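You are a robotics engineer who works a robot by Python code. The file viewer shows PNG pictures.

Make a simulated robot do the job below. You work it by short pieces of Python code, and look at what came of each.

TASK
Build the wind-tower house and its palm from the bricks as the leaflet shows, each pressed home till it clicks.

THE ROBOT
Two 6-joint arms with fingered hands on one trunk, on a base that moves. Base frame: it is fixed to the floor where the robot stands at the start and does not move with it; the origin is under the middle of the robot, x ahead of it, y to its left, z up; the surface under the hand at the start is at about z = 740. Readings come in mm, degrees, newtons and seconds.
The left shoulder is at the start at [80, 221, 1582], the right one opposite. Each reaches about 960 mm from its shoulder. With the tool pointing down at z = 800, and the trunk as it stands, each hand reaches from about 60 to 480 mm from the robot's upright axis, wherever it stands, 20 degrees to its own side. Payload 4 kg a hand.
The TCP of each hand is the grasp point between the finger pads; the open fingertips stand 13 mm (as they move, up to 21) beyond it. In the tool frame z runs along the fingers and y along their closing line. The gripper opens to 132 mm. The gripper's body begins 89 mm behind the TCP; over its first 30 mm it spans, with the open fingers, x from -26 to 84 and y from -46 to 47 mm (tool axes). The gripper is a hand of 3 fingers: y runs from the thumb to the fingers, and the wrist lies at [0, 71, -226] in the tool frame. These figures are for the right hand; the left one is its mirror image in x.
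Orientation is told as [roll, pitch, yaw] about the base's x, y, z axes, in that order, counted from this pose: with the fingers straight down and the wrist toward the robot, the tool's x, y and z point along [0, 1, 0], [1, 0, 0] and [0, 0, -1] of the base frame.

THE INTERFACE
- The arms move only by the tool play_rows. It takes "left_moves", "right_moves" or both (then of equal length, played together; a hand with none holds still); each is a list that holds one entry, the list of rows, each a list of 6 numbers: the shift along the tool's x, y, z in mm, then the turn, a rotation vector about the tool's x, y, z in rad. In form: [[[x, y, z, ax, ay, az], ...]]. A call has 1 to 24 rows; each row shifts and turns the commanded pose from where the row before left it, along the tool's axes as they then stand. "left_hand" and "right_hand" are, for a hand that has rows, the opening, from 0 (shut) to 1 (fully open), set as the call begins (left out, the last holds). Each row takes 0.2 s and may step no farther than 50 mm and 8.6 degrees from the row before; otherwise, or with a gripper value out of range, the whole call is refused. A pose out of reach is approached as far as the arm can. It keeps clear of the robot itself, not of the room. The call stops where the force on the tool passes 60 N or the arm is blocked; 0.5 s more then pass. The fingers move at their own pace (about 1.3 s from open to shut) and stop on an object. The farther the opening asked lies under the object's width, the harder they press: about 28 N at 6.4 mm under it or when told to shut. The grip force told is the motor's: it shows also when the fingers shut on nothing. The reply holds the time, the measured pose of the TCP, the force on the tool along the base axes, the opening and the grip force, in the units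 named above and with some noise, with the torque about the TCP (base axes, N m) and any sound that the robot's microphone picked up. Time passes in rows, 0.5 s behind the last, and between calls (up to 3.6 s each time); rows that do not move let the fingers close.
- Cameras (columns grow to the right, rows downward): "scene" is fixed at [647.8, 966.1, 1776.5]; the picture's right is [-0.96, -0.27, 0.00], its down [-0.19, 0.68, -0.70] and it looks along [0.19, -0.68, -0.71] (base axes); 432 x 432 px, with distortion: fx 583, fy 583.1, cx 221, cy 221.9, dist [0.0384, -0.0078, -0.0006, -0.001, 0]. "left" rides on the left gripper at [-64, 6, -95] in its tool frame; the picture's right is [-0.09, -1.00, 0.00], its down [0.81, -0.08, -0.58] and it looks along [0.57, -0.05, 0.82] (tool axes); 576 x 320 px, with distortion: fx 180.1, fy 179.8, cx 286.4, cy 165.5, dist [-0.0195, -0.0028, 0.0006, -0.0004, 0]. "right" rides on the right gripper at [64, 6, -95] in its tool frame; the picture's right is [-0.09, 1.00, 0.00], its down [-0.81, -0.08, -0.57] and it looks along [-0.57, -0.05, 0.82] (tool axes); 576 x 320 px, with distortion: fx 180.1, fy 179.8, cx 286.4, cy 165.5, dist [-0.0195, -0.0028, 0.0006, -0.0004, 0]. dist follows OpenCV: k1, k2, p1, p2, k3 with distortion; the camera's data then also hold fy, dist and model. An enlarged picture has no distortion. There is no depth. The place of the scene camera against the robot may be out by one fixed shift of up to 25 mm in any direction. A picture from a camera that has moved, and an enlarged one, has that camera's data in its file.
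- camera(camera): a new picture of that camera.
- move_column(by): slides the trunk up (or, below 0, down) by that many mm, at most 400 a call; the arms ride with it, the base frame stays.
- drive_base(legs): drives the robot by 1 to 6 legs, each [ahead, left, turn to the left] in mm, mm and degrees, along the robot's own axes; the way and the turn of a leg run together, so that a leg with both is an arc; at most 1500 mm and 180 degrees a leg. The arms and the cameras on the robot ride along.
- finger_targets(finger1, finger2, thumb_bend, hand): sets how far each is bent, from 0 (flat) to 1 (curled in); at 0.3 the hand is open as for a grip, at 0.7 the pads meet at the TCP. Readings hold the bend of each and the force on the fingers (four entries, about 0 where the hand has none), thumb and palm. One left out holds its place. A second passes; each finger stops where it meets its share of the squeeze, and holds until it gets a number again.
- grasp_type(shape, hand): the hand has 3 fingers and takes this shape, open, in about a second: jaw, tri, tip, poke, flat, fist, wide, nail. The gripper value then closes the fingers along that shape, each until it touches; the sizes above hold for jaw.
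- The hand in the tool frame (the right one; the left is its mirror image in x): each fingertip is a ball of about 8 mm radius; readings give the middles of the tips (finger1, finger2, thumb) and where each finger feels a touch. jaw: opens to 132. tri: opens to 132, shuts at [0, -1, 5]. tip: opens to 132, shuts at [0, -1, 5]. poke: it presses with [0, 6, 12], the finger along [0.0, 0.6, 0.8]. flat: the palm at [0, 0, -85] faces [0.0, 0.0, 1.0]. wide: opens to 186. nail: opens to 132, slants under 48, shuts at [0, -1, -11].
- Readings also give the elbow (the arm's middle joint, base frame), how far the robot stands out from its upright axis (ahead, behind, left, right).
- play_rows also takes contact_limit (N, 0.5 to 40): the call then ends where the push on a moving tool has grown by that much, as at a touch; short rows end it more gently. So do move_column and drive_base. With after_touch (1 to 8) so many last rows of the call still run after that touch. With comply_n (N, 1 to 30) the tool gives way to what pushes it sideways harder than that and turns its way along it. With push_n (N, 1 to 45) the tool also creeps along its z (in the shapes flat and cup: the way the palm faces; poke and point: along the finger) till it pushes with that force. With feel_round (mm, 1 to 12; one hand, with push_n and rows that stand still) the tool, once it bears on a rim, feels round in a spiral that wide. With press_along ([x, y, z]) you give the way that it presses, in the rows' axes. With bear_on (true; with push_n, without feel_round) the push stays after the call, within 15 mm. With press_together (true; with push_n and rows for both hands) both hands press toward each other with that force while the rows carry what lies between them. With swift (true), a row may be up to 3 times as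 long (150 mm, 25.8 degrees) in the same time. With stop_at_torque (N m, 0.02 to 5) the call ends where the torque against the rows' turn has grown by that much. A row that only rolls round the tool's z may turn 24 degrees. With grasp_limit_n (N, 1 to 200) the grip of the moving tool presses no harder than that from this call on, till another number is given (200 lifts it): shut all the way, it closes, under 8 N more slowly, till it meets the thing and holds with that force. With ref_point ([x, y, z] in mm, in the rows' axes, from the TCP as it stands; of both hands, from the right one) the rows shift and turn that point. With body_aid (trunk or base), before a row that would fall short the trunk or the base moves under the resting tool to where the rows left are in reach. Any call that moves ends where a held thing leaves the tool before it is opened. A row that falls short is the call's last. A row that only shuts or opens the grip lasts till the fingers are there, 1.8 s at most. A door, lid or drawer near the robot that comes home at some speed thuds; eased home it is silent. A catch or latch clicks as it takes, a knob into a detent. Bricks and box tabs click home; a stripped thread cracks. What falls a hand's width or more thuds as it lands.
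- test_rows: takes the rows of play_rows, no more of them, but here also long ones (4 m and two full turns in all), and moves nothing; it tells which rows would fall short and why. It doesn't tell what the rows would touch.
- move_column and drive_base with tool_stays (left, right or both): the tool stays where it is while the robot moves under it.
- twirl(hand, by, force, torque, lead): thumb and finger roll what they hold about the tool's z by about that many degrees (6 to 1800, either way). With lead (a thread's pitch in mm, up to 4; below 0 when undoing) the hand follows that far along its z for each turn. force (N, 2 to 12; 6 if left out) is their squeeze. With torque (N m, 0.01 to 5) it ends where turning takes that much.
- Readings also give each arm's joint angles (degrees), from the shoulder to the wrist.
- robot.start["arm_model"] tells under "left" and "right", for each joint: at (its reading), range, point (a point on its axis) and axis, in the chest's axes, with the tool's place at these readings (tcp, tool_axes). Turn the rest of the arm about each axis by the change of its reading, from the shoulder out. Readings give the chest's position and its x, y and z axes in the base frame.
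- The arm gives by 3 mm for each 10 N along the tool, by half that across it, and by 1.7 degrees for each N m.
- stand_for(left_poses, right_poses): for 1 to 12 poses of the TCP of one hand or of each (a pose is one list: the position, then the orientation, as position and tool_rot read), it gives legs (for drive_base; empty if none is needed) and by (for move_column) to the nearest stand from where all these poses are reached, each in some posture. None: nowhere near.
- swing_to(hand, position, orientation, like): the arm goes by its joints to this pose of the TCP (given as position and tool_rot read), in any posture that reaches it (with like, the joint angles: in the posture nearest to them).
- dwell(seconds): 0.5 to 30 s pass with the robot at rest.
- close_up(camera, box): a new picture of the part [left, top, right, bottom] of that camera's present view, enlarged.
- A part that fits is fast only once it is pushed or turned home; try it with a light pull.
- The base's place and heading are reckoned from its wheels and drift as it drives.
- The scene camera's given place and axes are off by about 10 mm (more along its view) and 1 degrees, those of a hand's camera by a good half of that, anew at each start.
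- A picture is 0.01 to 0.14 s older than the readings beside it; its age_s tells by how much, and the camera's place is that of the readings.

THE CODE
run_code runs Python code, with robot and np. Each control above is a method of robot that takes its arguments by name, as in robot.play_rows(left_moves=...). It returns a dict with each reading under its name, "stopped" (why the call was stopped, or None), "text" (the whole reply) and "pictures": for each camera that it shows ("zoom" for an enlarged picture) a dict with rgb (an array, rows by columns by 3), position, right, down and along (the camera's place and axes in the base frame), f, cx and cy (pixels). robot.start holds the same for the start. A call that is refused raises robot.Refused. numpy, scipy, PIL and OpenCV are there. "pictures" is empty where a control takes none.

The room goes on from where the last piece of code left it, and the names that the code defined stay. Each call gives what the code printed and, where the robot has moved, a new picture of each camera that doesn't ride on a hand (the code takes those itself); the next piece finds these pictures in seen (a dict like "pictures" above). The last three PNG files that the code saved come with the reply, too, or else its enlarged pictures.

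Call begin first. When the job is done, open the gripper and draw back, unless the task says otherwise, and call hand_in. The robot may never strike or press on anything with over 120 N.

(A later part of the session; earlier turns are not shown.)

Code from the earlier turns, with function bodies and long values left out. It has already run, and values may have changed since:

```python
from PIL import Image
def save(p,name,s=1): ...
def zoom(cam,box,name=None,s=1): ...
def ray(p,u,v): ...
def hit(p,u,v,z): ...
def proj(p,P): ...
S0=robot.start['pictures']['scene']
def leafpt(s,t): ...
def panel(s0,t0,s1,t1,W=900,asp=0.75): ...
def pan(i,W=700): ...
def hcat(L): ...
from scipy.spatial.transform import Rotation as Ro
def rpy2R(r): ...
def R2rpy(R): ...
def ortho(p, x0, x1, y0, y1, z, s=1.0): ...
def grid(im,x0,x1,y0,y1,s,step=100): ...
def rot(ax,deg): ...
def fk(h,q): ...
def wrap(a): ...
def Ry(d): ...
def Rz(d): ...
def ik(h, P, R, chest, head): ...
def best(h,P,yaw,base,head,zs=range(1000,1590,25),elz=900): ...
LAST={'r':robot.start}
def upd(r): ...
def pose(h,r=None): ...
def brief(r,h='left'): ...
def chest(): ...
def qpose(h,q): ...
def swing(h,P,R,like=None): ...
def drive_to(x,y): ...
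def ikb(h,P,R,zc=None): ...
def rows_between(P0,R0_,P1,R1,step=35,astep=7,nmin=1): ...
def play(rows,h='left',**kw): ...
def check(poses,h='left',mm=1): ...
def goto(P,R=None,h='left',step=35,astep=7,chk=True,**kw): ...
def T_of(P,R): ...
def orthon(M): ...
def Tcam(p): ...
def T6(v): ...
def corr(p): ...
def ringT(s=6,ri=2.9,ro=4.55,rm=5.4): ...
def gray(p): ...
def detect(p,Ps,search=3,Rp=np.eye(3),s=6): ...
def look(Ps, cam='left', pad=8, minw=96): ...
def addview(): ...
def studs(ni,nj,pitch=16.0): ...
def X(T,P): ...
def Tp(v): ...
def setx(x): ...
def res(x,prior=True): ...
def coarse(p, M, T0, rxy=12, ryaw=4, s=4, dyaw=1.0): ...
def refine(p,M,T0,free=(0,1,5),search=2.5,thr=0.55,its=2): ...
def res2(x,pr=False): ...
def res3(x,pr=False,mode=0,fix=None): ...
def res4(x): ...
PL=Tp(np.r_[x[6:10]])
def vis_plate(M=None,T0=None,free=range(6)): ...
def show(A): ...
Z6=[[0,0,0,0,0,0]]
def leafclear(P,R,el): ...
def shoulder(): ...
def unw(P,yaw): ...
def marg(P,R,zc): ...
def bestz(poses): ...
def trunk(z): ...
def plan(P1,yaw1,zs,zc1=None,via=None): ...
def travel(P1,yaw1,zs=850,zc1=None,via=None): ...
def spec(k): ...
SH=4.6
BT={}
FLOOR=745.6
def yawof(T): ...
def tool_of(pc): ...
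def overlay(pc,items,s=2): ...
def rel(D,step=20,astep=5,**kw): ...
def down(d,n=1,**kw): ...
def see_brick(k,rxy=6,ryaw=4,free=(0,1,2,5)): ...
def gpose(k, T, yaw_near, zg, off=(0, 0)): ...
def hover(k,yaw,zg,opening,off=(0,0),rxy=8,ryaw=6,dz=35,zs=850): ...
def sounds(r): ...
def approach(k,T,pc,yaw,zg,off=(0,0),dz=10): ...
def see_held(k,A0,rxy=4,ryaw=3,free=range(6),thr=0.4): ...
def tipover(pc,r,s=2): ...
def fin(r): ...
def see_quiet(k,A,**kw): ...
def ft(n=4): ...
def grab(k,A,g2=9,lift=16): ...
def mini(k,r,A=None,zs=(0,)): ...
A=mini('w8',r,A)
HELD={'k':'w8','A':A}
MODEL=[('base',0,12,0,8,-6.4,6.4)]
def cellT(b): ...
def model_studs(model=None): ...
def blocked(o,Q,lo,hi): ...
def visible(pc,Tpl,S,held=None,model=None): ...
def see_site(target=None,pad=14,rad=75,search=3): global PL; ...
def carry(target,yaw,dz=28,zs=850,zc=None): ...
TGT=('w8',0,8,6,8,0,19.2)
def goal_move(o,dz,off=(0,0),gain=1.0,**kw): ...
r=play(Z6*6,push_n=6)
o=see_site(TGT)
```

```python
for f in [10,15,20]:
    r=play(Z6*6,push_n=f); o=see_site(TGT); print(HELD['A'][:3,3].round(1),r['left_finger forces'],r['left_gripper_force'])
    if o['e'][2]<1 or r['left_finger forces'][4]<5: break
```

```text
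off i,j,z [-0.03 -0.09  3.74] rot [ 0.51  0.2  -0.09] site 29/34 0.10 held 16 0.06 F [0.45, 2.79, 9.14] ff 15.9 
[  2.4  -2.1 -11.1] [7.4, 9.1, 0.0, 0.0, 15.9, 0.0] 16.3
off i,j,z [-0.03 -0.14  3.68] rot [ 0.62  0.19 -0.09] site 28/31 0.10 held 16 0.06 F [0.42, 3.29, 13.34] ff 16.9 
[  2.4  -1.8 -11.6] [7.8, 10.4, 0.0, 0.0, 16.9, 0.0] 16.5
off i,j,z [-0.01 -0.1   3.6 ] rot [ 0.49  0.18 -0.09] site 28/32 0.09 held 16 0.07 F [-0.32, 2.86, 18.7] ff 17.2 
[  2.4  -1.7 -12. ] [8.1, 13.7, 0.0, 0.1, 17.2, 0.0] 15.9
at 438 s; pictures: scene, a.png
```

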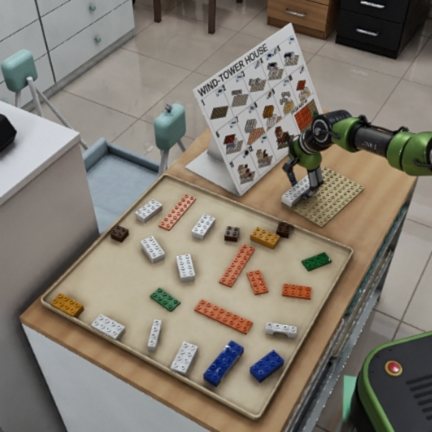

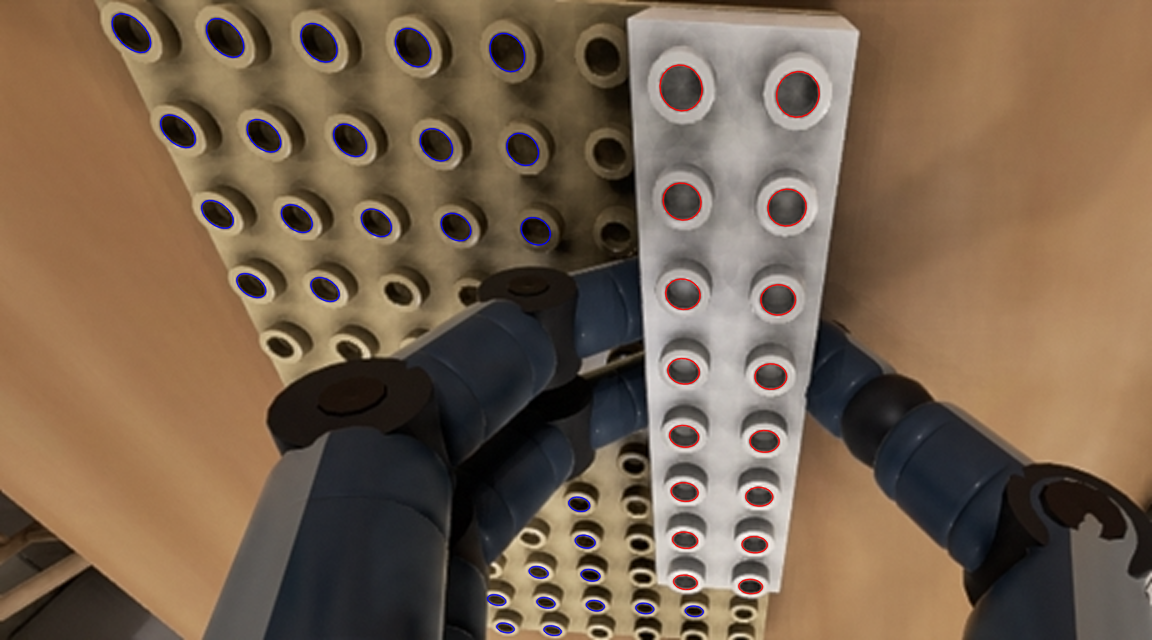

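```python
r=play(Z6*6,push_n=2); o=see_site(TGT)
r=play(Z6*4,hand=44/132); o=see_site(TGT)
r=play([[0,0,-8,0,0,0]]*5); HELD={}
def see_placed(b,dz=3.5,rxy=4):
    k=b[0]; ni,nj,h=spec(k); M=studs(ni,nj); Tg=cellT(b); S=model_studs([m for m in MODEL if m[0]!=k]+[b]); S=S[~((np.abs(S[:,2]-Tg[2,3])<0.1)&(np.abs(X(np.linalg.inv(Tg),S)[:,:2])<[ni*8,nj*8]).all(1))]
    near=S[np.linalg.norm(S[:,:2]-Tg[:2,3],axis=1)<75]
    pc=corr(look(X(PL,np.vstack([near,X(Tg,M)])),pad=14)); md=[m for m in MODEL if m[0]!=k]+[b[:6]+(b[6]+3,)]
    V=S[visible(pc,PL,S,None,md)]; T,inf=refine(pc,V,PL,(0,1,2,5),3,0.5,1); T,inf=refine(pc,V,T,range(6) if inf['n']>=14 else (0,1,2,5),1.5,0.5,2)
    best=None
    for z in [0,dz]:
        B,sc=coarse(pc,M,T@T_of([0,0,z],np.eye(3))@Tg,rxy,3); B,ih=refine(pc,M,B,(0,1,2,5),2,0.4,2)
        if best is None or (ih['n'],-ih['rms'])>(best[1]['n'],-best[1]['rms']): best=(B,ih)
    B,ih=best
    if ih['n']>=6 and nj>1: B,ih=refine(pc,M,B,range(6),1.5,0.4,2)
    Image.fromarray(overlay(pc,[(B,M[ih['idx']],(255,0,0)),(T,V[inf['idx']],(0,0,255))],2)).save('a.png')
    Bl=np.linalg.inv(T)@B; e=Bl[:3,3]-Tg[:3,3]; ro=np.degrees(Ro.from_matrix(Bl[:3,:3]@Tg[:3,:3].T).as_rotvec())
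    print(k,'lies off',e.round(2),'rot',ro.round(2),'site %d/%d %.2f'%(inf['n'],len(V),inf['rms']),'brick %d %.2f'%(ih['n'],ih['rms']))
    return dict(e=e,ro=ro,Tt=np.linalg.inv(T)@tool_of(pc),B=Bl,T=T)
o=see_placed(TGT)
r=upd(robot.grasp_type(shape='fist',hand='left')); fin(r)
uv=proj(S0,pose('left')[0]); zoom('scene',[int(uv[0]-36),int(uv[1]-42),int(uv[0]+36),int(uv[1]+30)],'c.png',1.5);
save(robot.camera(camera='left')['pictures']['left'],'b.png',1)
```

```text
off i,j,z [-0.04 -0.08  3.67] rot [ 0.55  0.22 -0.09] site 31/32 0.10 held 16 0.05 F [1.2, 1.14, 6.01] ff 15.7 
off i,j,z [ 0.   -0.11  3.54] rot [ 0.62  0.19 -0.09] site 34/41 0.11 held 16 0.05 F [0.08, 0.43, 2.77] ff 0.0 
w8 lies off [ 0.01 -0.19  3.45] rot [ 0.58  0.19 -0.04] site 34/46 0.09 brick 16 0.03
w 0.0 gf 0.0 z 801.9 F [0.1, -0.4, -0.3] tips [[-11.8, -34.2, -75.0], [12.2, -35.0, -75.7], [-0.2, 0.4, 7.2]] ff [0.1, 0.1, 0.0, 0.0, 0.0, 0.1]
at 445 s; pictures: scene, a.png, c.png, b.png
```

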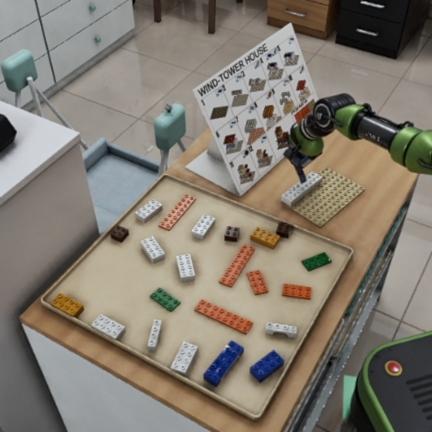

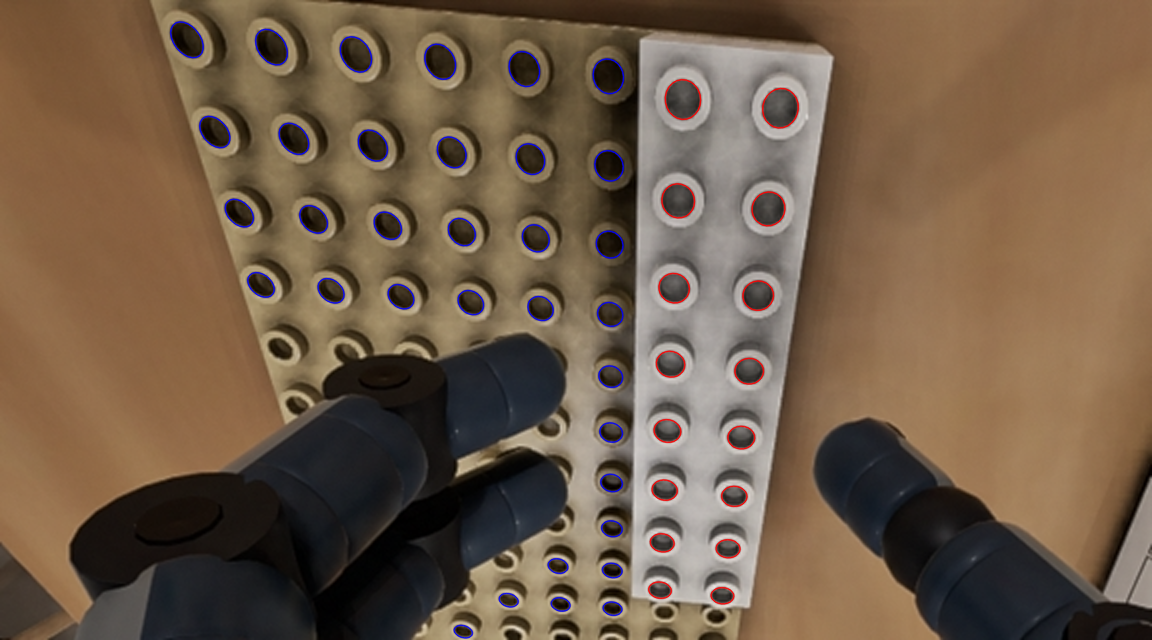

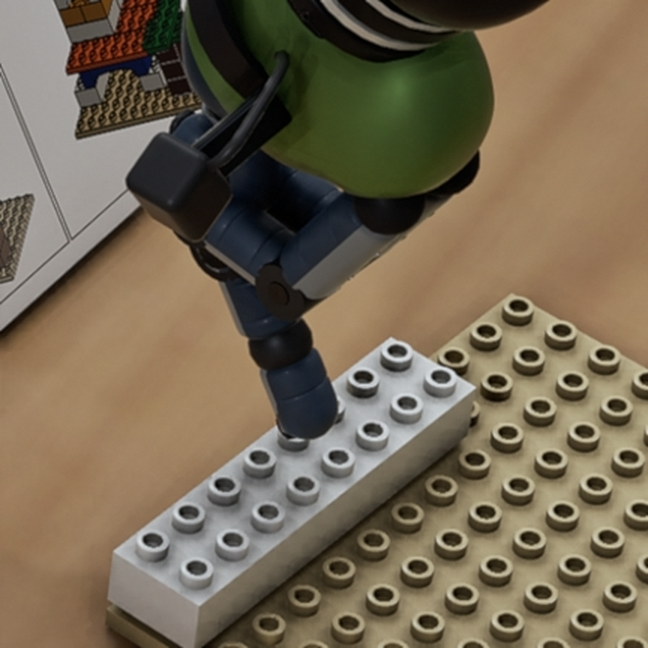

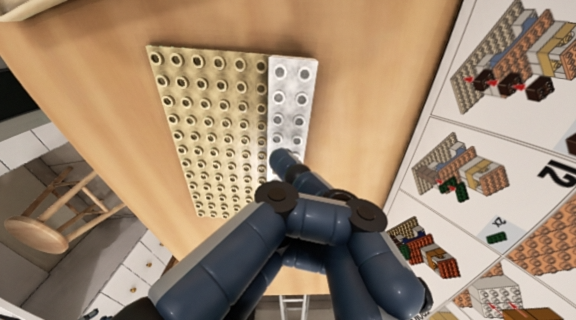

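```python
r=upd(robot.grasp_type(shape='jaw',hand='left')); r=play(Z6*8,hand=0,grasp_limit_n=15); fin(r)
def tool_site(search=3):
    o=see_site(); return o
def over(b,yaw,z,off=(0,0)):
    # TCP z mm over the stud tops of brick b (seated), tool upright
    Tg=cellT(b); P=X(PL,Tg[:3,3]+[off[0],off[1],z]); a=yawof(PL); yw=a+90*np.round(wrap(yaw-a)/90)
    return P,rpy2R([0,0,yw])
MODEL.append(TGT)
P,R=over(TGT,152,19); r=goto(P,R,step=8); brief(r)
for f in [10,20,30,40]:
    r=play(Z6*8,push_n=f); fin(r)
    if any('click' in s for s in sounds(r)): break
save(robot.camera(camera='left')['pictures']['left'],'b.png',1)
uv=proj(S0,pose('left')[0]); zoom('scene',[int(uv[0]-36),int(uv[1]-42),int(uv[0]+36),int(uv[1]+30)],'c.png',1.5);
```

```text
w 0.0 gf 15.3 z 801.9 F [-0.12, 0.05, 0.1] tips [[-12.0, -28.8, -17.6], [11.7, -28.7, -17.7], [-0.1, -4.7, 4.9]] ff [0.0, 0.1, 0.0, 0.0, 0.0, 0.0]  
pos [746.4, -174.0, 790.3] rot [-0.1, 0.0, 151.3] F [-0.6, 0.1, -0.2] w 0.0 gf 15.2 q [16.9, -5.3, 0.0, 82.1, -13.7, -38.2, -159.1]
w 0.0 gf 15.2 z 785.5 F [0.06, 0.78, 8.15] tips [[-12.0, -28.3, -18.1], [11.7, -28.9, -17.4], [-0.6, -3.0, 4.0]] ff [0.0, 0.0, 0.0, 0.1, 0.0, 0.0]  
w 0.0 gf 14.9 z 786.1 F [0.75, 1.92, 17.58] tips [[-11.7, -27.7, -17.6], [12.2, -27.5, -17.1], [-0.2, -1.8, 3.0]] ff [0.0, 0.0, 0.1, 0.0, 39.4, 0.1]  
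w 0.0 gf 14.8 z 779.0 F [3.11, 2.08, 24.95] tips [[-12.1, -24.4, -14.0], [13.0, -24.4, -12.9], [0.1, 1.7, 0.5]] ff [0.1, 0.1, 0.0, 0.1, 29.5, 0.1]  
w 0.0 gf 14.9 z 773.0 F [5.21, 1.87, 32.49] tips [[-11.2, -15.9, -2.7], [11.8, -15.4, -4.2], [-0.3, 8.5, -5.6]] ff [0.1, 0.0, 0.1, 0.0, 64.8, 0.1]
at 459 s; pictures: scene, b.png, c.png
```

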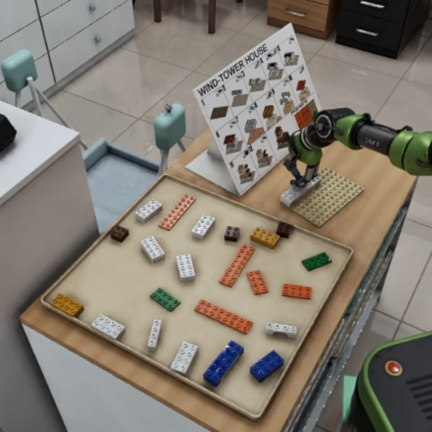

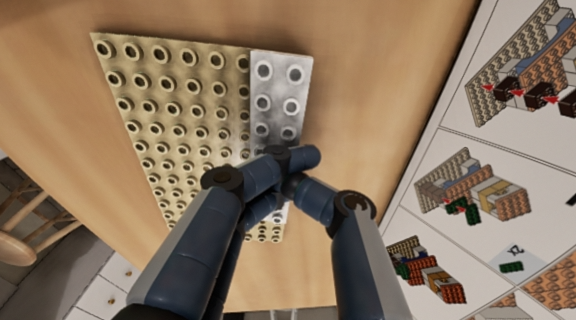

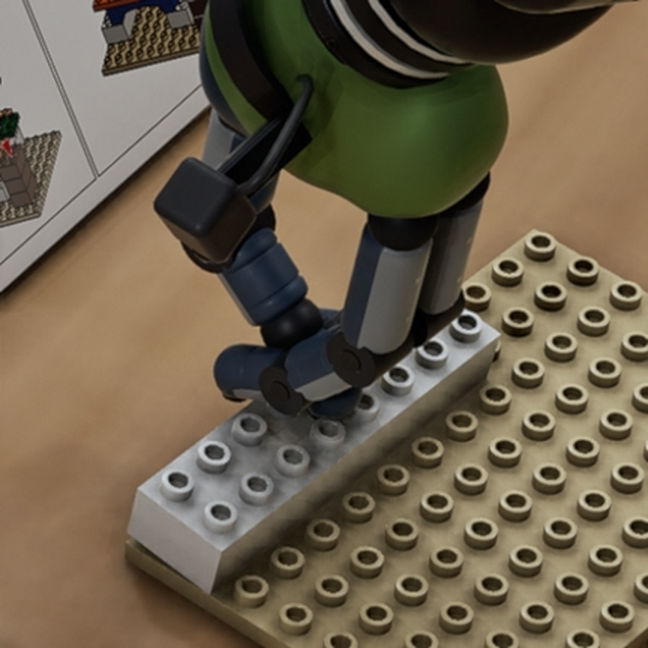

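```python
r=play([[0,0,-8,0,0,0]]*6); fin(r)
r=play(Z6*10,hand=0.8); fin(r)
o=see_placed(TGT)
uv=proj(S0,X(PL,[-32,48,10])); zoom('scene',[int(uv[0]-36),int(uv[1]-36),int(uv[0]+36),int(uv[1]+36)],'c.png',1.5);
print(o['T'][:3,3],yawof(o['T']))
```

```text
w 0.0 gf 15.3 z 801.8 F [0.8, 0.7, 0.0] tips [[-12.0, -12.6, -1.5], [11.9, -11.8, -2.8], [0.2, 5.1, -1.2]] ff [0.1, 0.0, 0.0, 0.0, 0.0, 0.0]  
w 106.9 gf 0.1 z 801.4 F [0.0, 0.07, 0.18] tips [[-12.3, 61.0, 5.5], [11.6, 60.1, 5.0], [-0.2, -61.4, 4.9]] ff [0.0, 0.1, 0.0, 0.0, 0.0, 0.0]  
w8 lies off [-0.06 -2.56  1.92] rot [ 6.88  0.25 -0.07] site 49/64 0.13 brick 16 0.03
[ 688.58534802 -178.78435588  750.91643894] -119.08284052769825
at 464 s; pictures: scene, a.png, c.png
```

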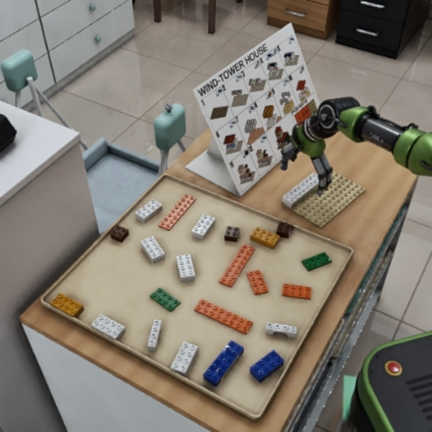

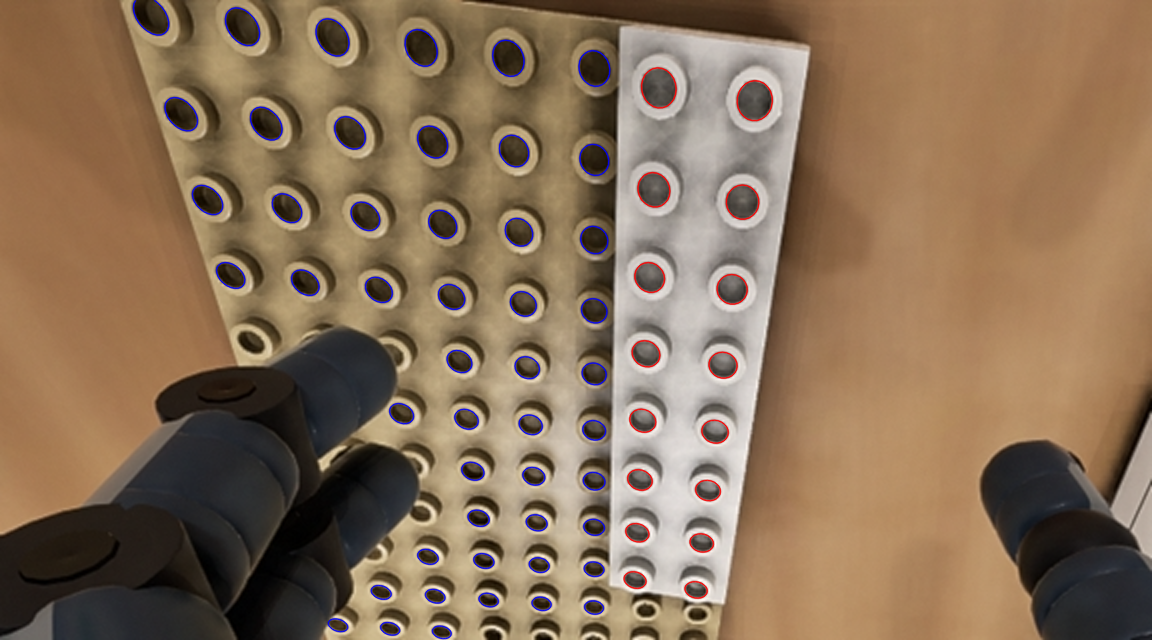

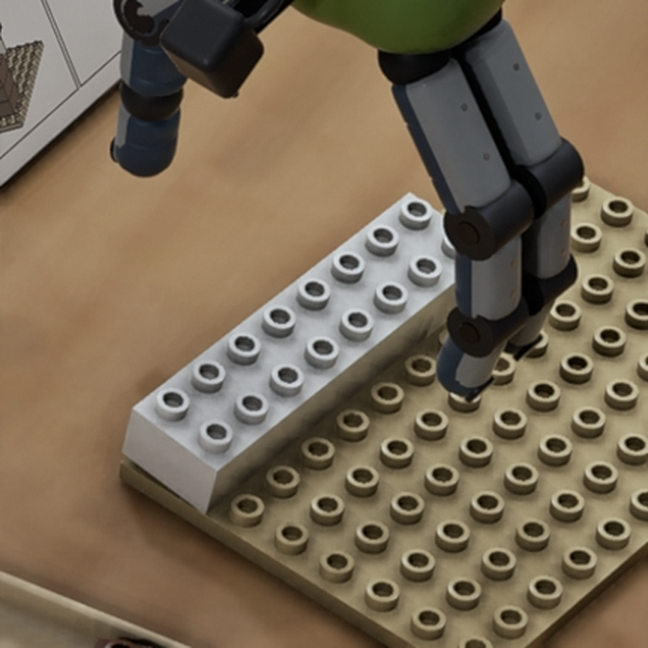

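```python
PL=T_of(o['T'][:3,3],Rz(yawof(o['T'])))
r=play(Z6*8,hand=0,grasp_limit_n=15); fin(r)
P,R=over(TGT,152,18,off=(0,5)); r=goto(P,R,step=8); brief(r)
for f in [10,20,30]:
    r=play(Z6*8,push_n=f); fin(r)
    if any('click' in s for s in sounds(r)): break
save(robot.camera(camera='left')['pictures']['left'],'b.png',1)
uv=proj(S0,pose('left')[0]); zoom('scene',[int(uv[0]-36),int(uv[1]-42),int(uv[0]+36),int(uv[1]+30)],'c.png',1.5);
```

```text
w 0.0 gf 15.2 z 801.4 F [-0.2, -0.02, 0.02] tips [[-11.6, 2.7, 4.5], [11.7, 2.9, 3.9], [0.2, -2.0, 3.4]] ff [0.1, 0.1, 0.0, 0.0, 0.1, 0.1]  
pos [750.5, -174.8, 788.8] rot [-0.1, -0.1, 150.7] F [-0.8, -0.5, -0.4] w 0.0 gf 14.3 q [17.2, -4.7, 0.0, 81.3, -13.0, -38.0, -160.2]
w 0.0 gf 15.4 z 785.9 F [-1.26, 1.75, 8.65] tips [[-11.6, 2.7, 4.5], [11.7, 2.9, 3.9], [0.7, -1.4, 1.8]] ff [0.0, 0.0, 0.0, 0.0, 0.0, 0.0]  
w 0.0 gf 15.0 z 785.6 F [-2.87, 4.35, 18.3] tips [[-11.6, 2.7, 4.5], [11.7, 2.9, 3.9], [0.7, -1.4, 1.8]] ff [0.1, 0.1, 0.1, 0.0, 0.0, 0.0]  
w 0.0 gf 15.0 z 782.6 F [-0.46, 4.3, 25.81] tips [[-11.8, 2.4, 2.5], [11.8, 1.9, 2.9], [0.0, -0.7, 0.9]] ff [0.0, 0.0, 0.0, 0.0, 0.0, 0.0]
at 477 s; pictures: scene, b.png, c.png
```

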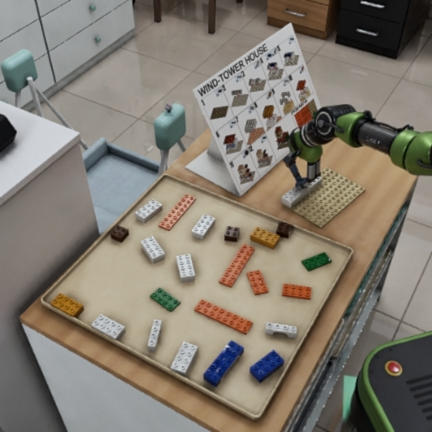

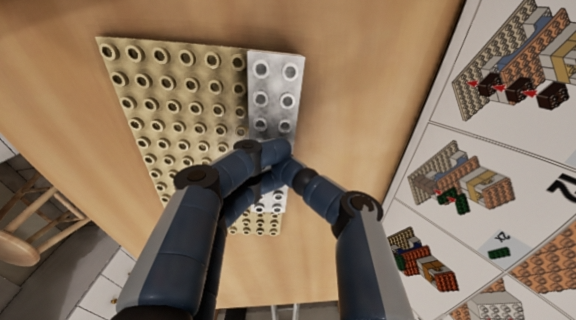

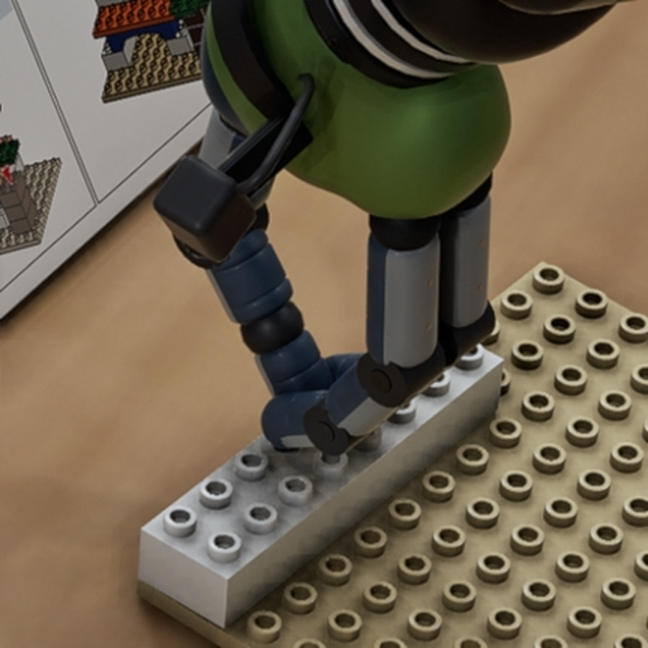

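```python
print(r['text'])
r=play([[0,0,-8,0,0,0]]*4,hand=0.6); print(sounds(r))
r=play(Z6*4); o=see_placed(TGT); print(o['T'][:3,3],yawof(o['T']))
```

```text
time_s: 476.6
left_position: [753.5, -178.1, 782.6]
left_tool_rot: [0.0, 0.8, 150.7]
left_wrist_force: [0.3, 4.8, 30.5]
left_mean force: [-0.46, 4.3, 25.81]
left_ft_torque: [0.02, -0.01, -0.05]
left_grip_width: 0.0
left_gripper_force: 15.0
left_shape: jaw
left_bend: [0.73, 0.73, 0.72]
left_finger forces: [0.0, 0.0, 0.0, 0.0, 0.0, 0.0]
left_fingertips: [[-11.8, 2.4, 2.5], [11.8, 1.9, 2.9], [0.0, -0.7, 0.9]]
left_joint angles: [17.2, -3.6, 0.0, 78.4, -13.8, -35.5, -159.4]
left_elbow: [451.5, 71.1, 1129.5]
right_position: [14.8, -461.5, 765.7]
right_tool_rot: [0.3, -5.2, -98.9]
right_wrist_force: [1.0, -0.5, -0.2]
right_mean force: [0.08, -0.28, 0.01]
right_ft_torque: [0.02, 0.0, 0.01]
right_grip_width: 25.5
right_gripper_force: 0.0
right_shape: jaw
right_bend: [0.62, 0.62, 0.62]
right_finger forces: [0.0, 0.0, 0.1, 0.0, 0.0, 0.0]
right_fingertips: [[11.8, 21.1, 4.7], [-12.2, 21.3, 5.5], [-0.4, -21.7, 3.9]]
right_joint angles: [39.8, 1.8, 0.0, 71.1, 0.3, -107.7, 0.3]
right_elbow: [54.7, -200.2, 1134.4]
left joints allow a turn about the tool's z of: [0.0, -340.0]
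trunk travel left (down, up): [-761.0, 79.0]
robot x, y, heading: [212.2, 33.8, -58.7]
stands out: [512.0, 290.0, 433.0, 521.0]
chest position: [207.6, 32.3, 1507.1]
chest axes: [[0.5193, -0.8546, 0.0014], [0.8546, 0.5193, 0.0017], [-0.0022, 0.0003, 1.0]]
["left joints allow a turn about the tool's z of: [0.0, -340.0]"]
w8 lies off [ 4.   -3.25  0.  ] rot [ 0.  0. -0.] site 20/55 0.10 brick 0 9.00
[ 691.1021671  -181.21852036  751.70925947] -116.26796861584118
at 480 s; pictures: scene, a.png
```

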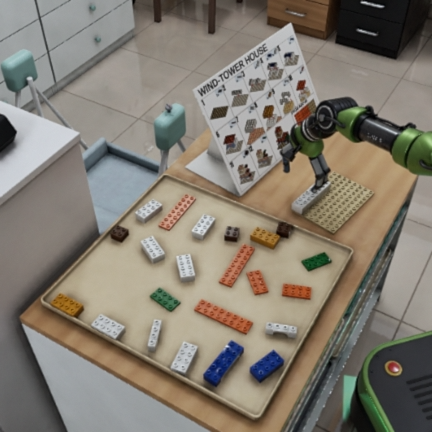

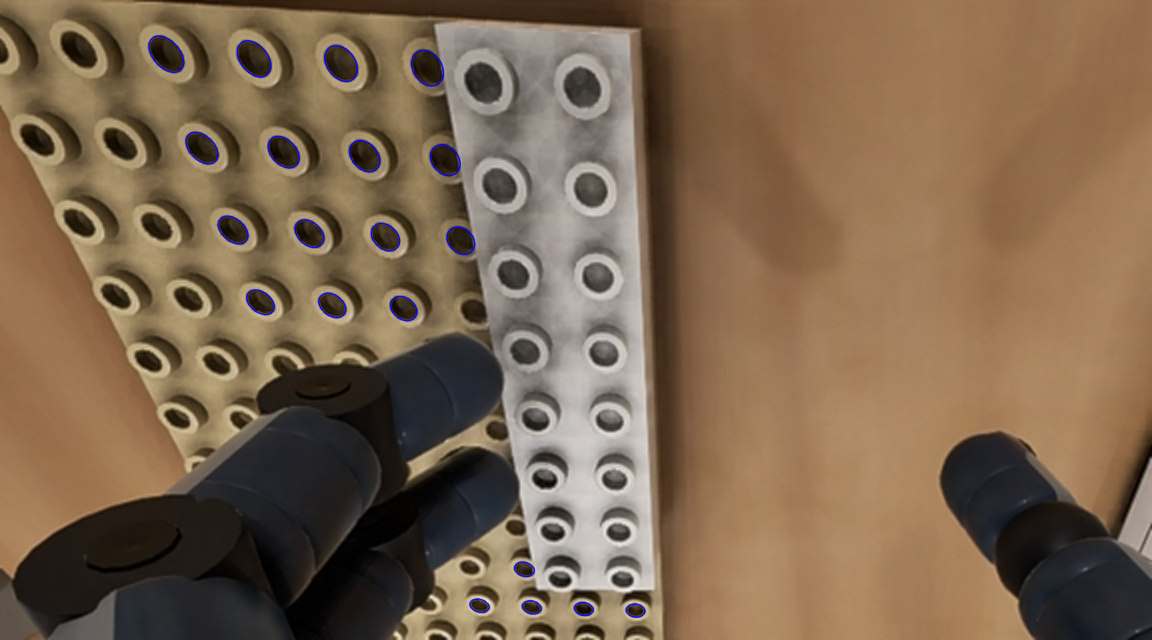

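```python
PL0=Tp([690.1,-181.1,751.5,-117.73])
r=play([[0,10,-12,0,0,0]]*3,hand=1.0); r=play(Z6*2)
def relocate(rxy=45,ryaw=8):
    global PL
    pc=corr(robot.camera(camera='left')['pictures']['left'])
    S=model_studs(); 
    best=None; zs=sorted(set(np.round(S[:,2],1)),key=lambda z:-(np.abs(S[:,2]-z)<.1).sum()); z=zs[0]; M=S[np.abs(S[:,2]-z)<.1]-[0,0,z]
    T,sc=coarse(pc,M,PL@T_of([0,0,z],np.eye(3)),rxy,ryaw); PL=T@T_of([0,0,-z],np.eye(3))
    pc=corr(look(X(PL,S),pad=10)); V=S[visible(pc,PL,S)]; T,inf=refine(pc,V,PL,(0,1,2,5),2.5,0.5,2); PL=T
    Image.fromarray(overlay(pc,[(T,V[inf['idx']],(0,0,255))],2)).save('b.png')
    print('plate',(PL[:3,3]-PL0[:3,3]).round(1),round(yawof(PL)-yawof(PL0),1),'n %d/%d %.2f'%(inf['n'],len(V),inf['rms']))
relocate()
o=see_placed(TGT)
```

```text
plate [-28.6  14.1   0.3] 1.3 n 90/90 0.41
w8 lies off [-0.06  0.91  0.78] rot [-2.31  0.23 -0.01] site 58/74 0.05 brick 16 0.03
at 481 s; pictures: scene, b.png, a.png
```

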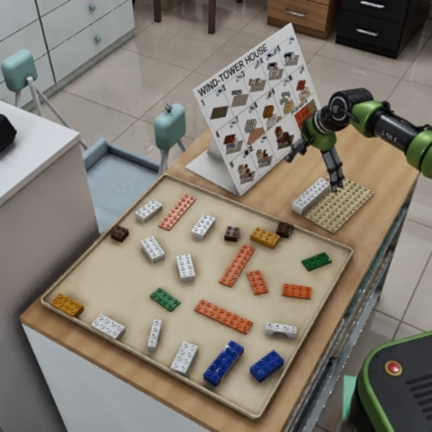

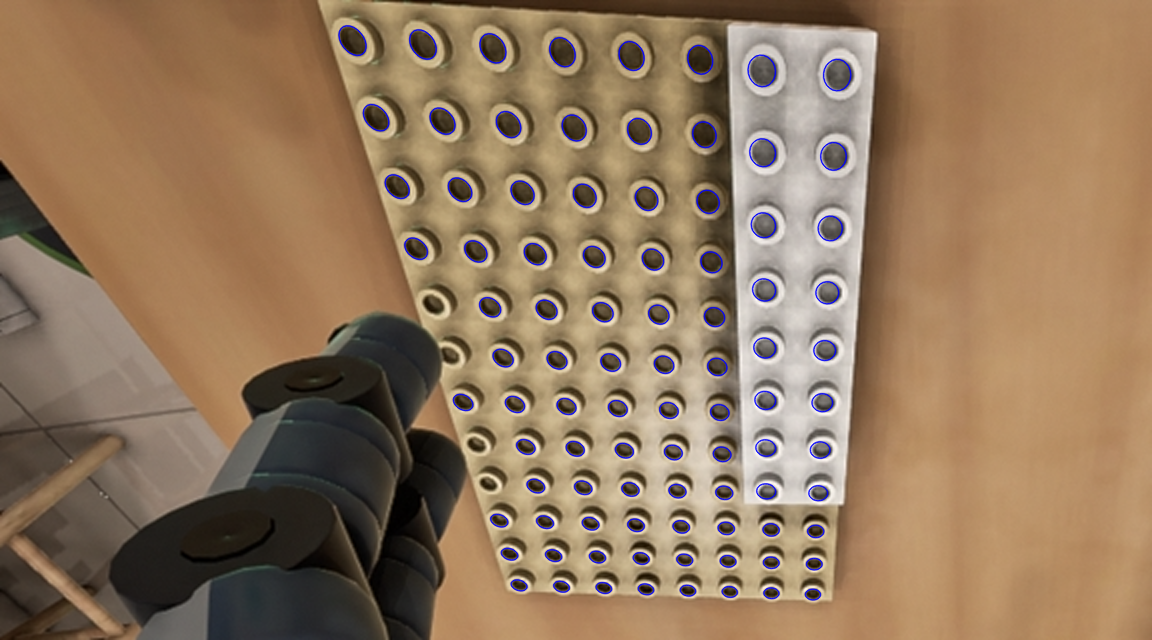

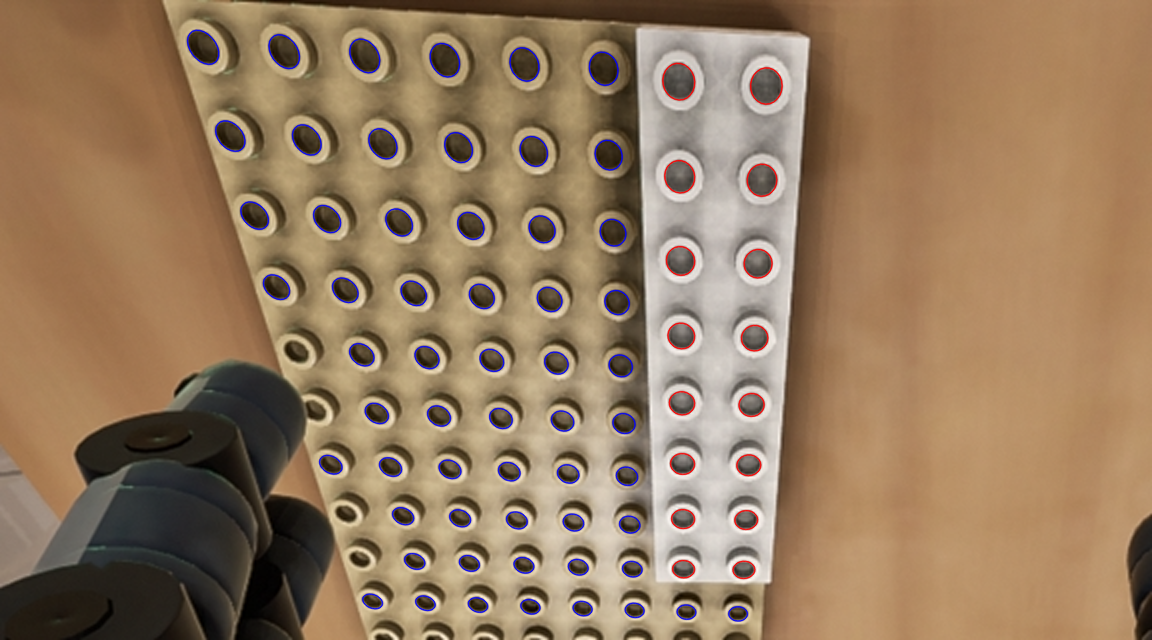

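```python
def heard(r): return [s for s in sounds(r) if 'joints allow' not in s]
def press(b,yaw,forces=(15,30,45),off=(0,0),zup=18,n=7):
    if LAST['r']['left_grip_width']>1: play(Z6*8,hand=0,grasp_limit_n=15)
    P,R=over(b,yaw,zup+10,off); r=goto(P,R,step=15); P,R=over(b,yaw,zup,off); r=goto(P,R,step=8); snd=[]
    for f in forces:
        r=play(Z6*n,push_n=f); snd+=heard(r); print('  push',f,'z %.1f'%(r['left_position'][2]-PL[2,3]-cellT(b)[2,3]),'F',r['left_wrist_force'],r['stopped'] or '',heard(r) or '')
        if any('click' in s for s in snd) or r['stopped']: break
    r=play([[0,0,-7,0,0,0]]*6+Z6); snd+=heard(r)
    return snd
snd=press(TGT,152,off=(0,-1)); print(snd)
r=play(Z6*6,hand=0.8); o=see_placed(TGT); print(o['T'][:3,3]-PL0[:3,3],yawof(o['T']))
```

```text
push 15 z 9.1 F [0.2, 2.6, 14.9]  
  push 30 z 9.4 F [-0.3, 4.0, 27.7]  
  push 45 z 9.1 F [-0.8, 8.8, 46.6]  
[]
w8 lies off [-0.09  0.83  0.67] rot [-2.15  0.2   0.01] site 51/64 0.07 brick 16 0.03
[-28.19377285  14.57517964  -0.69088816] -116.30931790473302
at 499 s; pictures: scene, a.png
```

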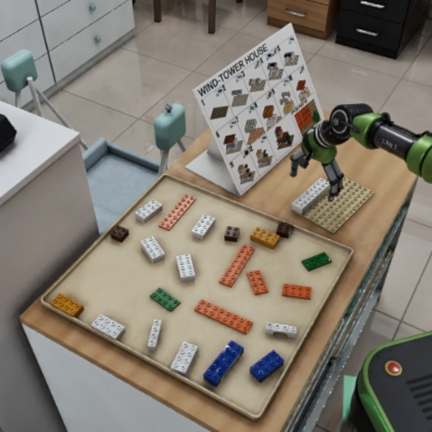

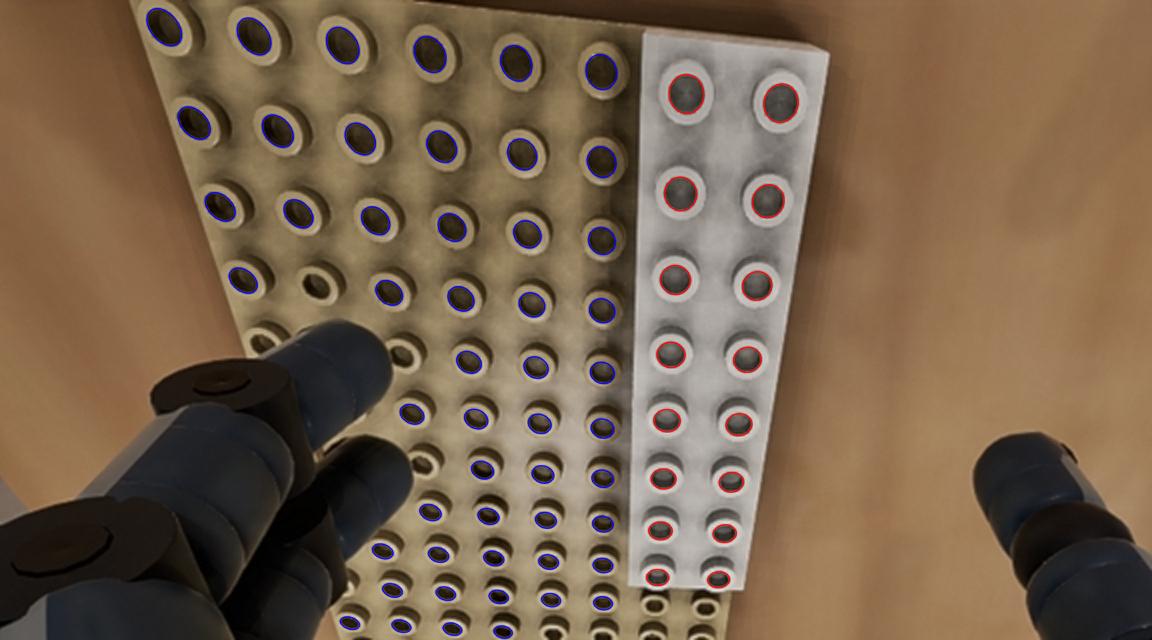

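```python
snd=press(TGT,152,forces=(15,25,35,45),off=(0,-6)); print(snd)
r=play(Z6*6,hand=0.8); o=see_placed(TGT); print(o['T'][:3,3]-PL0[:3,3],yawof(o['T']))
```

```text
push 15 z 12.9 F [-1.2, 1.1, 13.7]  
  push 25 z 12.6 F [-0.9, 5.2, 25.1]  
  push 35 z 11.1 F [-2.3, 4.3, 35.3]  
  push 45 z 10.5 F [-5.2, 6.8, 44.9]  ['heard: click']
['heard: click']
w8 lies off [-0.06  0.04  0.18] rot [0.03 0.22 0.01] site 53/67 0.07 brick 16 0.03
[-27.82134509  13.67840453  -1.64247202] -116.47352055440102
at 517 s; pictures: scene, a.png
```

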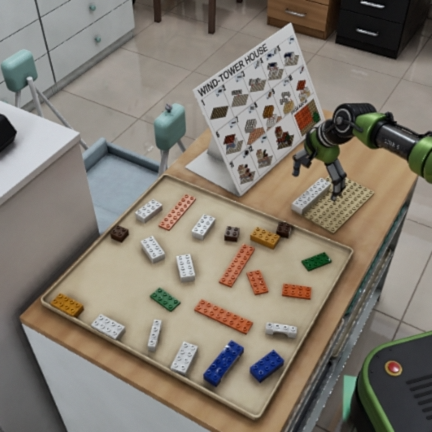

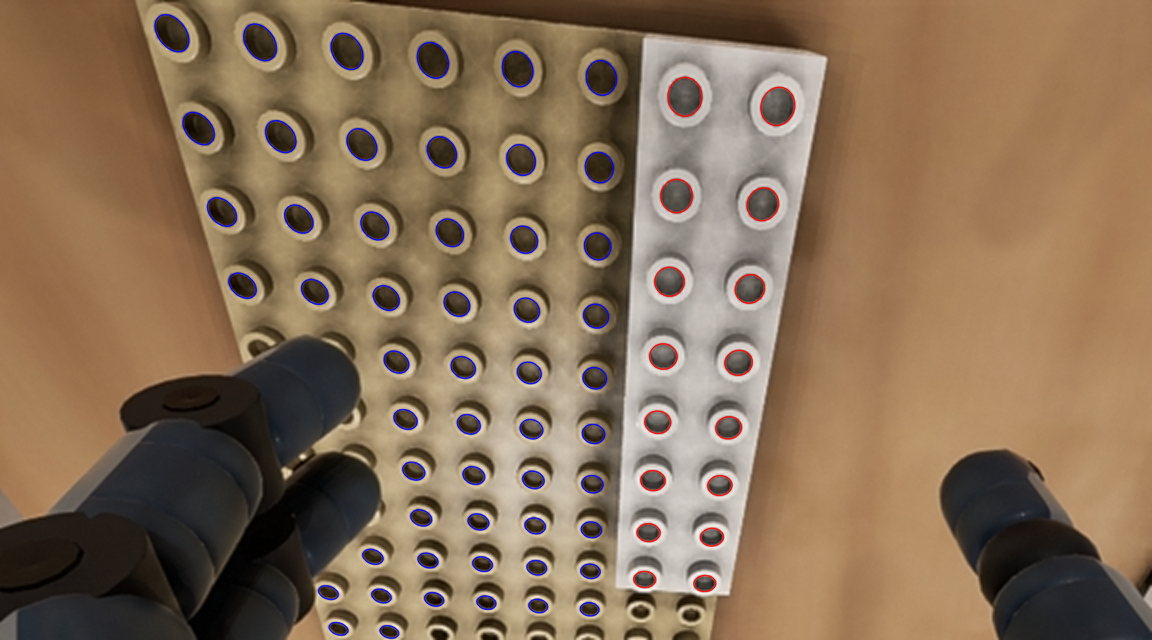

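```python
def grab(k,A,push=4,sq=7,g2=14,tries=4,lift=22):
    r=play(Z6*8,push_n=push); A=mini(k,r,A)
    r=play(Z6*8,push_n=push,hand=0,grasp_limit_n=sq); A=mini(k,r,A)
    for i in range(tries):
        if r['left_finger forces'][4]>0.45*sq: break
        r=play(Z6*5,push_n=push); A=mini(k,r,A)
    else:
        print('no pad force'); return A,False
    r=play([[0,0,-lift,0,0,0]]+Z6*2); A=mini(k,r,A)
    up=(T_of(*pose('left'))@A)[2,3]-spec(k)[2]-SH-FLOOR
    if r['stopped'] or up<lift-14: print('NOT HELD'); return A,False
    if g2!=sq: r=play(Z6*4,hand=0,grasp_limit_n=g2); A=mini(k,r,A)
    HELD.clear(); HELD.update(k=k,A=A); return A,True
def fetch(k,yaw,width=31.8,zg=16,extra=12,zs=830,off=(0,0),rxy=10,ryaw=8,**kw):
    T,pc,inf=hover(k,yaw,zg,(width+extra)/132,off=off,rxy=rxy,ryaw=ryaw,zs=zs); assert inf['n']>=0.7*spec(k)[0]*spec(k)[1] and inf['rms']<0.4; BT[k]=T
    A=approach(k,T,pc,yaw,zg,off=off)
    return grab(k,A,**kw)
A,ok=fetch('wD',-151)
```

```text
trunk 1495.0 margin 24
brick [ 1.7 -0.8  0.2] -63.1 n 8 rms 0.1 sc 0.71
to go [ 0.1  0.3 10.3] [-0.3  0.1  0.1] n 8 rms 0.13
brick in tool [ 0.7  0.2 -8.1] F [0.6, 0.2, -0.3]
h [ 9.   9.4 10.7] xy [ 0.5 -0.2] tilt [-0.3 -0.3] up -0.4 n8/0.07 w 44.0 sp 62.0 gf 0.0 F [-0.64, -0.09, 3.48] ff [0.2, 0.1, 0.0]  
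h [12.2 11.  12.7] xy [0.5 1. ] tilt [-0.4  0.6] up 0.7 n8/0.09 w 18.6 sp 37.9 gf 6.9 F [-1.41, -0.14, 5.72] ff [2.5, 3.0, 5.7]  
h [11.4 11.3 13. ] xy [0.6 1.2] tilt [-0.2  1.2] up 21.4 n8/0.10 w 18.2 sp 38.0 gf 6.8 F [-0.41, -0.22, 0.32] ff [3.9, 4.2, 8.2]  
h [11.4 11.3 13.2] xy [0.7 1.6] tilt [-0.2  1.7] up 21.3 n8/0.11 w 18.3 sp 37.4 gf 14.2 F [-0.12, -0.02, -0.37] ff [7.6, 7.7, 15.3]
at 534 s; pictures: scene, a.png
```

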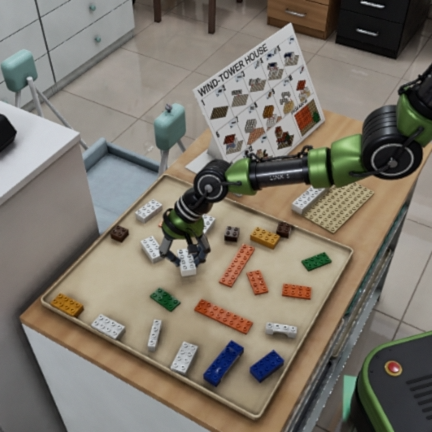

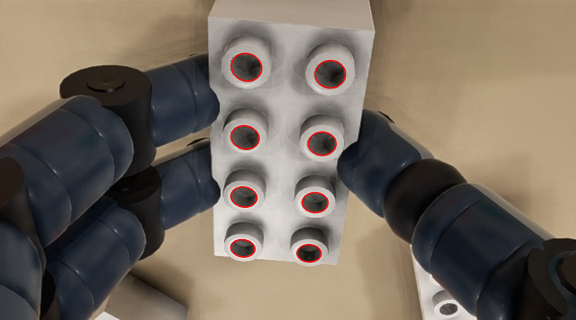

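```python
def trim(b,o,dz=6.5,off=(0,0),tol=0.45,n=6):
    for it in range(n):
        if it>0 and np.abs(o['e'][:2]-off).max()<tol and abs(o['ro'][2])<0.5 and abs(o['e'][2]-dz)<1.3 and np.abs(o['ro'][:2]).max()<0.8: break
        r=goal_move(o,dz,off,gain=1.0 if it==0 else 0.7,step=4); r=upd(robot.dwell(seconds=0.5)); o=see_site(b)
    return o
def bring(b,yaw,away=(0,0),dz=30,zs=850,zc=None):
    r=carry(b,yaw,dz=dz,zs=zs,zc=zc); o=see_site(b); away=np.array(away,float)
    r=goal_move(o,dz-6,away*1.8,step=6); o=see_site(b)
    r=goal_move(o,9,away*1.5,step=5,contact_limit=4); 
    if r['stopped']: print('STOP',r['stopped'])
    o=see_site(b)
    return trim(b,o,off=away*0.3)
TGT=('wD',0,2,2,6,0,19.2)
o=bring(TGT,-116,away=(0,-1),dz=32)
```

```text
off i,j,z [ 0.6  -0.06 33.33] rot [0.21 1.28 0.02] site 48/56 0.09 held 8 0.10 F [0.3, 0.4, -0.2] ff 16.0 
off i,j,z [ 0.45 -2.13 25.96] rot [0.02 0.02 0.39] site 42/51 0.07 held 8 0.12 F [0.3, 0.0, 0.1] ff 16.0 
off i,j,z [-0.44 -0.92  9.68] rot [ 0.16  0.15 -0.08] site 46/56 0.08 held 8 0.10 F [-0.6, -0.1, 0.1] ff 16.0 
off i,j,z [ 0.45 -0.27  6.64] rot [-0.09  0.07 -0.11] site 46/56 0.09 held 8 0.13 F [0.17, -0.25, 0.05] ff 16.0 
off i,j,z [ 0.43 -0.21  6.55] rot [-0.    0.13 -0.1 ] site 46/56 0.09 held 8 0.12 F [0.0, 0.07, 0.19] ff 16.0
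at 545 s; pictures: scene, a.png
```

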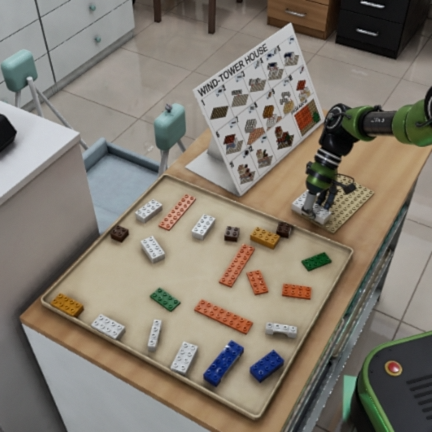

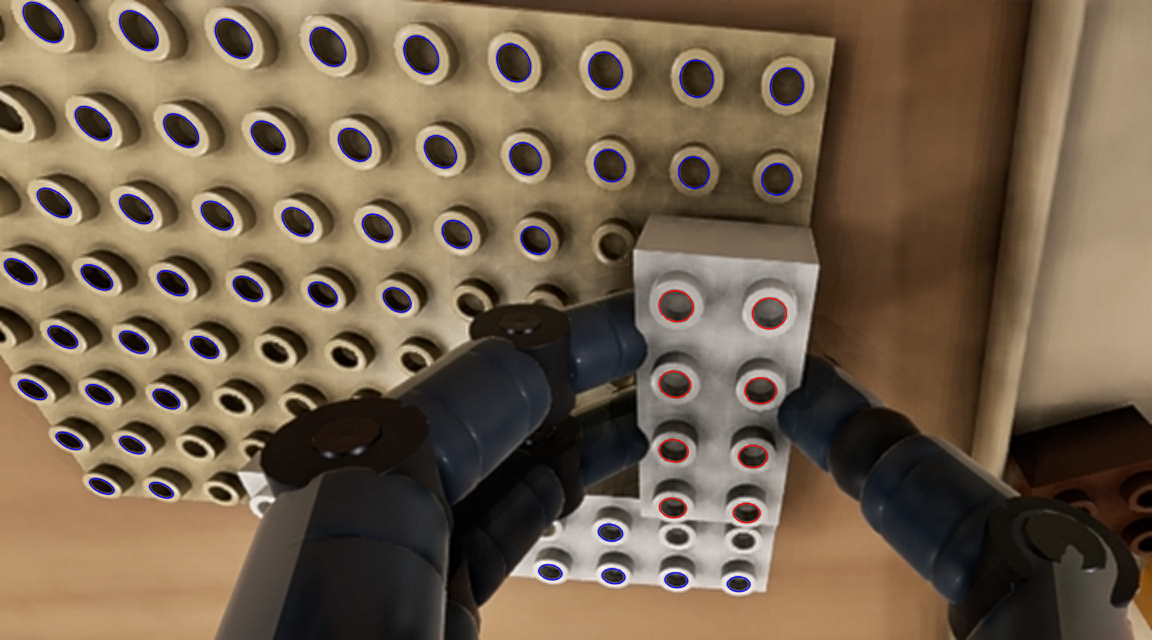

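```python
def seat(b,forces=(3,10)):
    for f in forces:
        r=play(Z6*6,push_n=f); o=see_site(b)
        if f<=3 and (o['e'][2]>4.3 or np.abs(o['e'][:2]).max()>0.5): print('NOT IN LEAD-IN'); return o,False
    return o,True
def letgo(b,opening,lift=36):
    r=play(Z6*7,push_n=1); r=play([[0,0,-0.6,0,0,0]]+Z6)
    r=play(Z6*4,hand=opening/132); print('  open F',r['left_wrist_force'],heard(r) or '')
    r=play([[0,0,-6,0,0,0]]*int(lift/6)); HELD.clear()
    return see_placed(b)
o,ok=seat(TGT)
if ok:
    o=letgo(TGT,42)
    MODEL.append(TGT)
    snd=press(TGT,-116,forces=(12,22,32)); print(snd)
    r=play(Z6*6,hand=0.8); o=see_placed(TGT)
```

```text
off i,j,z [0.01 0.12 3.46] rot [-0.1   0.1  -0.09] site 49/59 0.11 held 8 0.12 F [-0.2, 0.2, 0.79] ff 16.9 
off i,j,z [-0.05  0.17  3.17] rot [-0.09 -0.18 -0.13] site 51/61 0.10 held 8 0.12 F [-1.16, 1.74, 7.76] ff 17.9 
  open F [0.4, -0.8, 0.0] 
wD lies off [-0.07  0.08  3.29] rot [-0.08 -0.14 -0.07] site 48/57 0.09 brick 8 0.08
  push 12 z 13.5 F [-1.8, 1.4, 11.5]  
  push 22 z 10.3 F [-2.7, 1.0, 20.4]  
  push 32 z 9.1 F [-3.4, 3.9, 30.9]  
[]
wD lies off [ 0.47 -0.02  0.59] rot [-0.21  1.18  0.  ] site 56/65 0.09 brick 8 0.04
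at 568 s; pictures: scene, a.png
```

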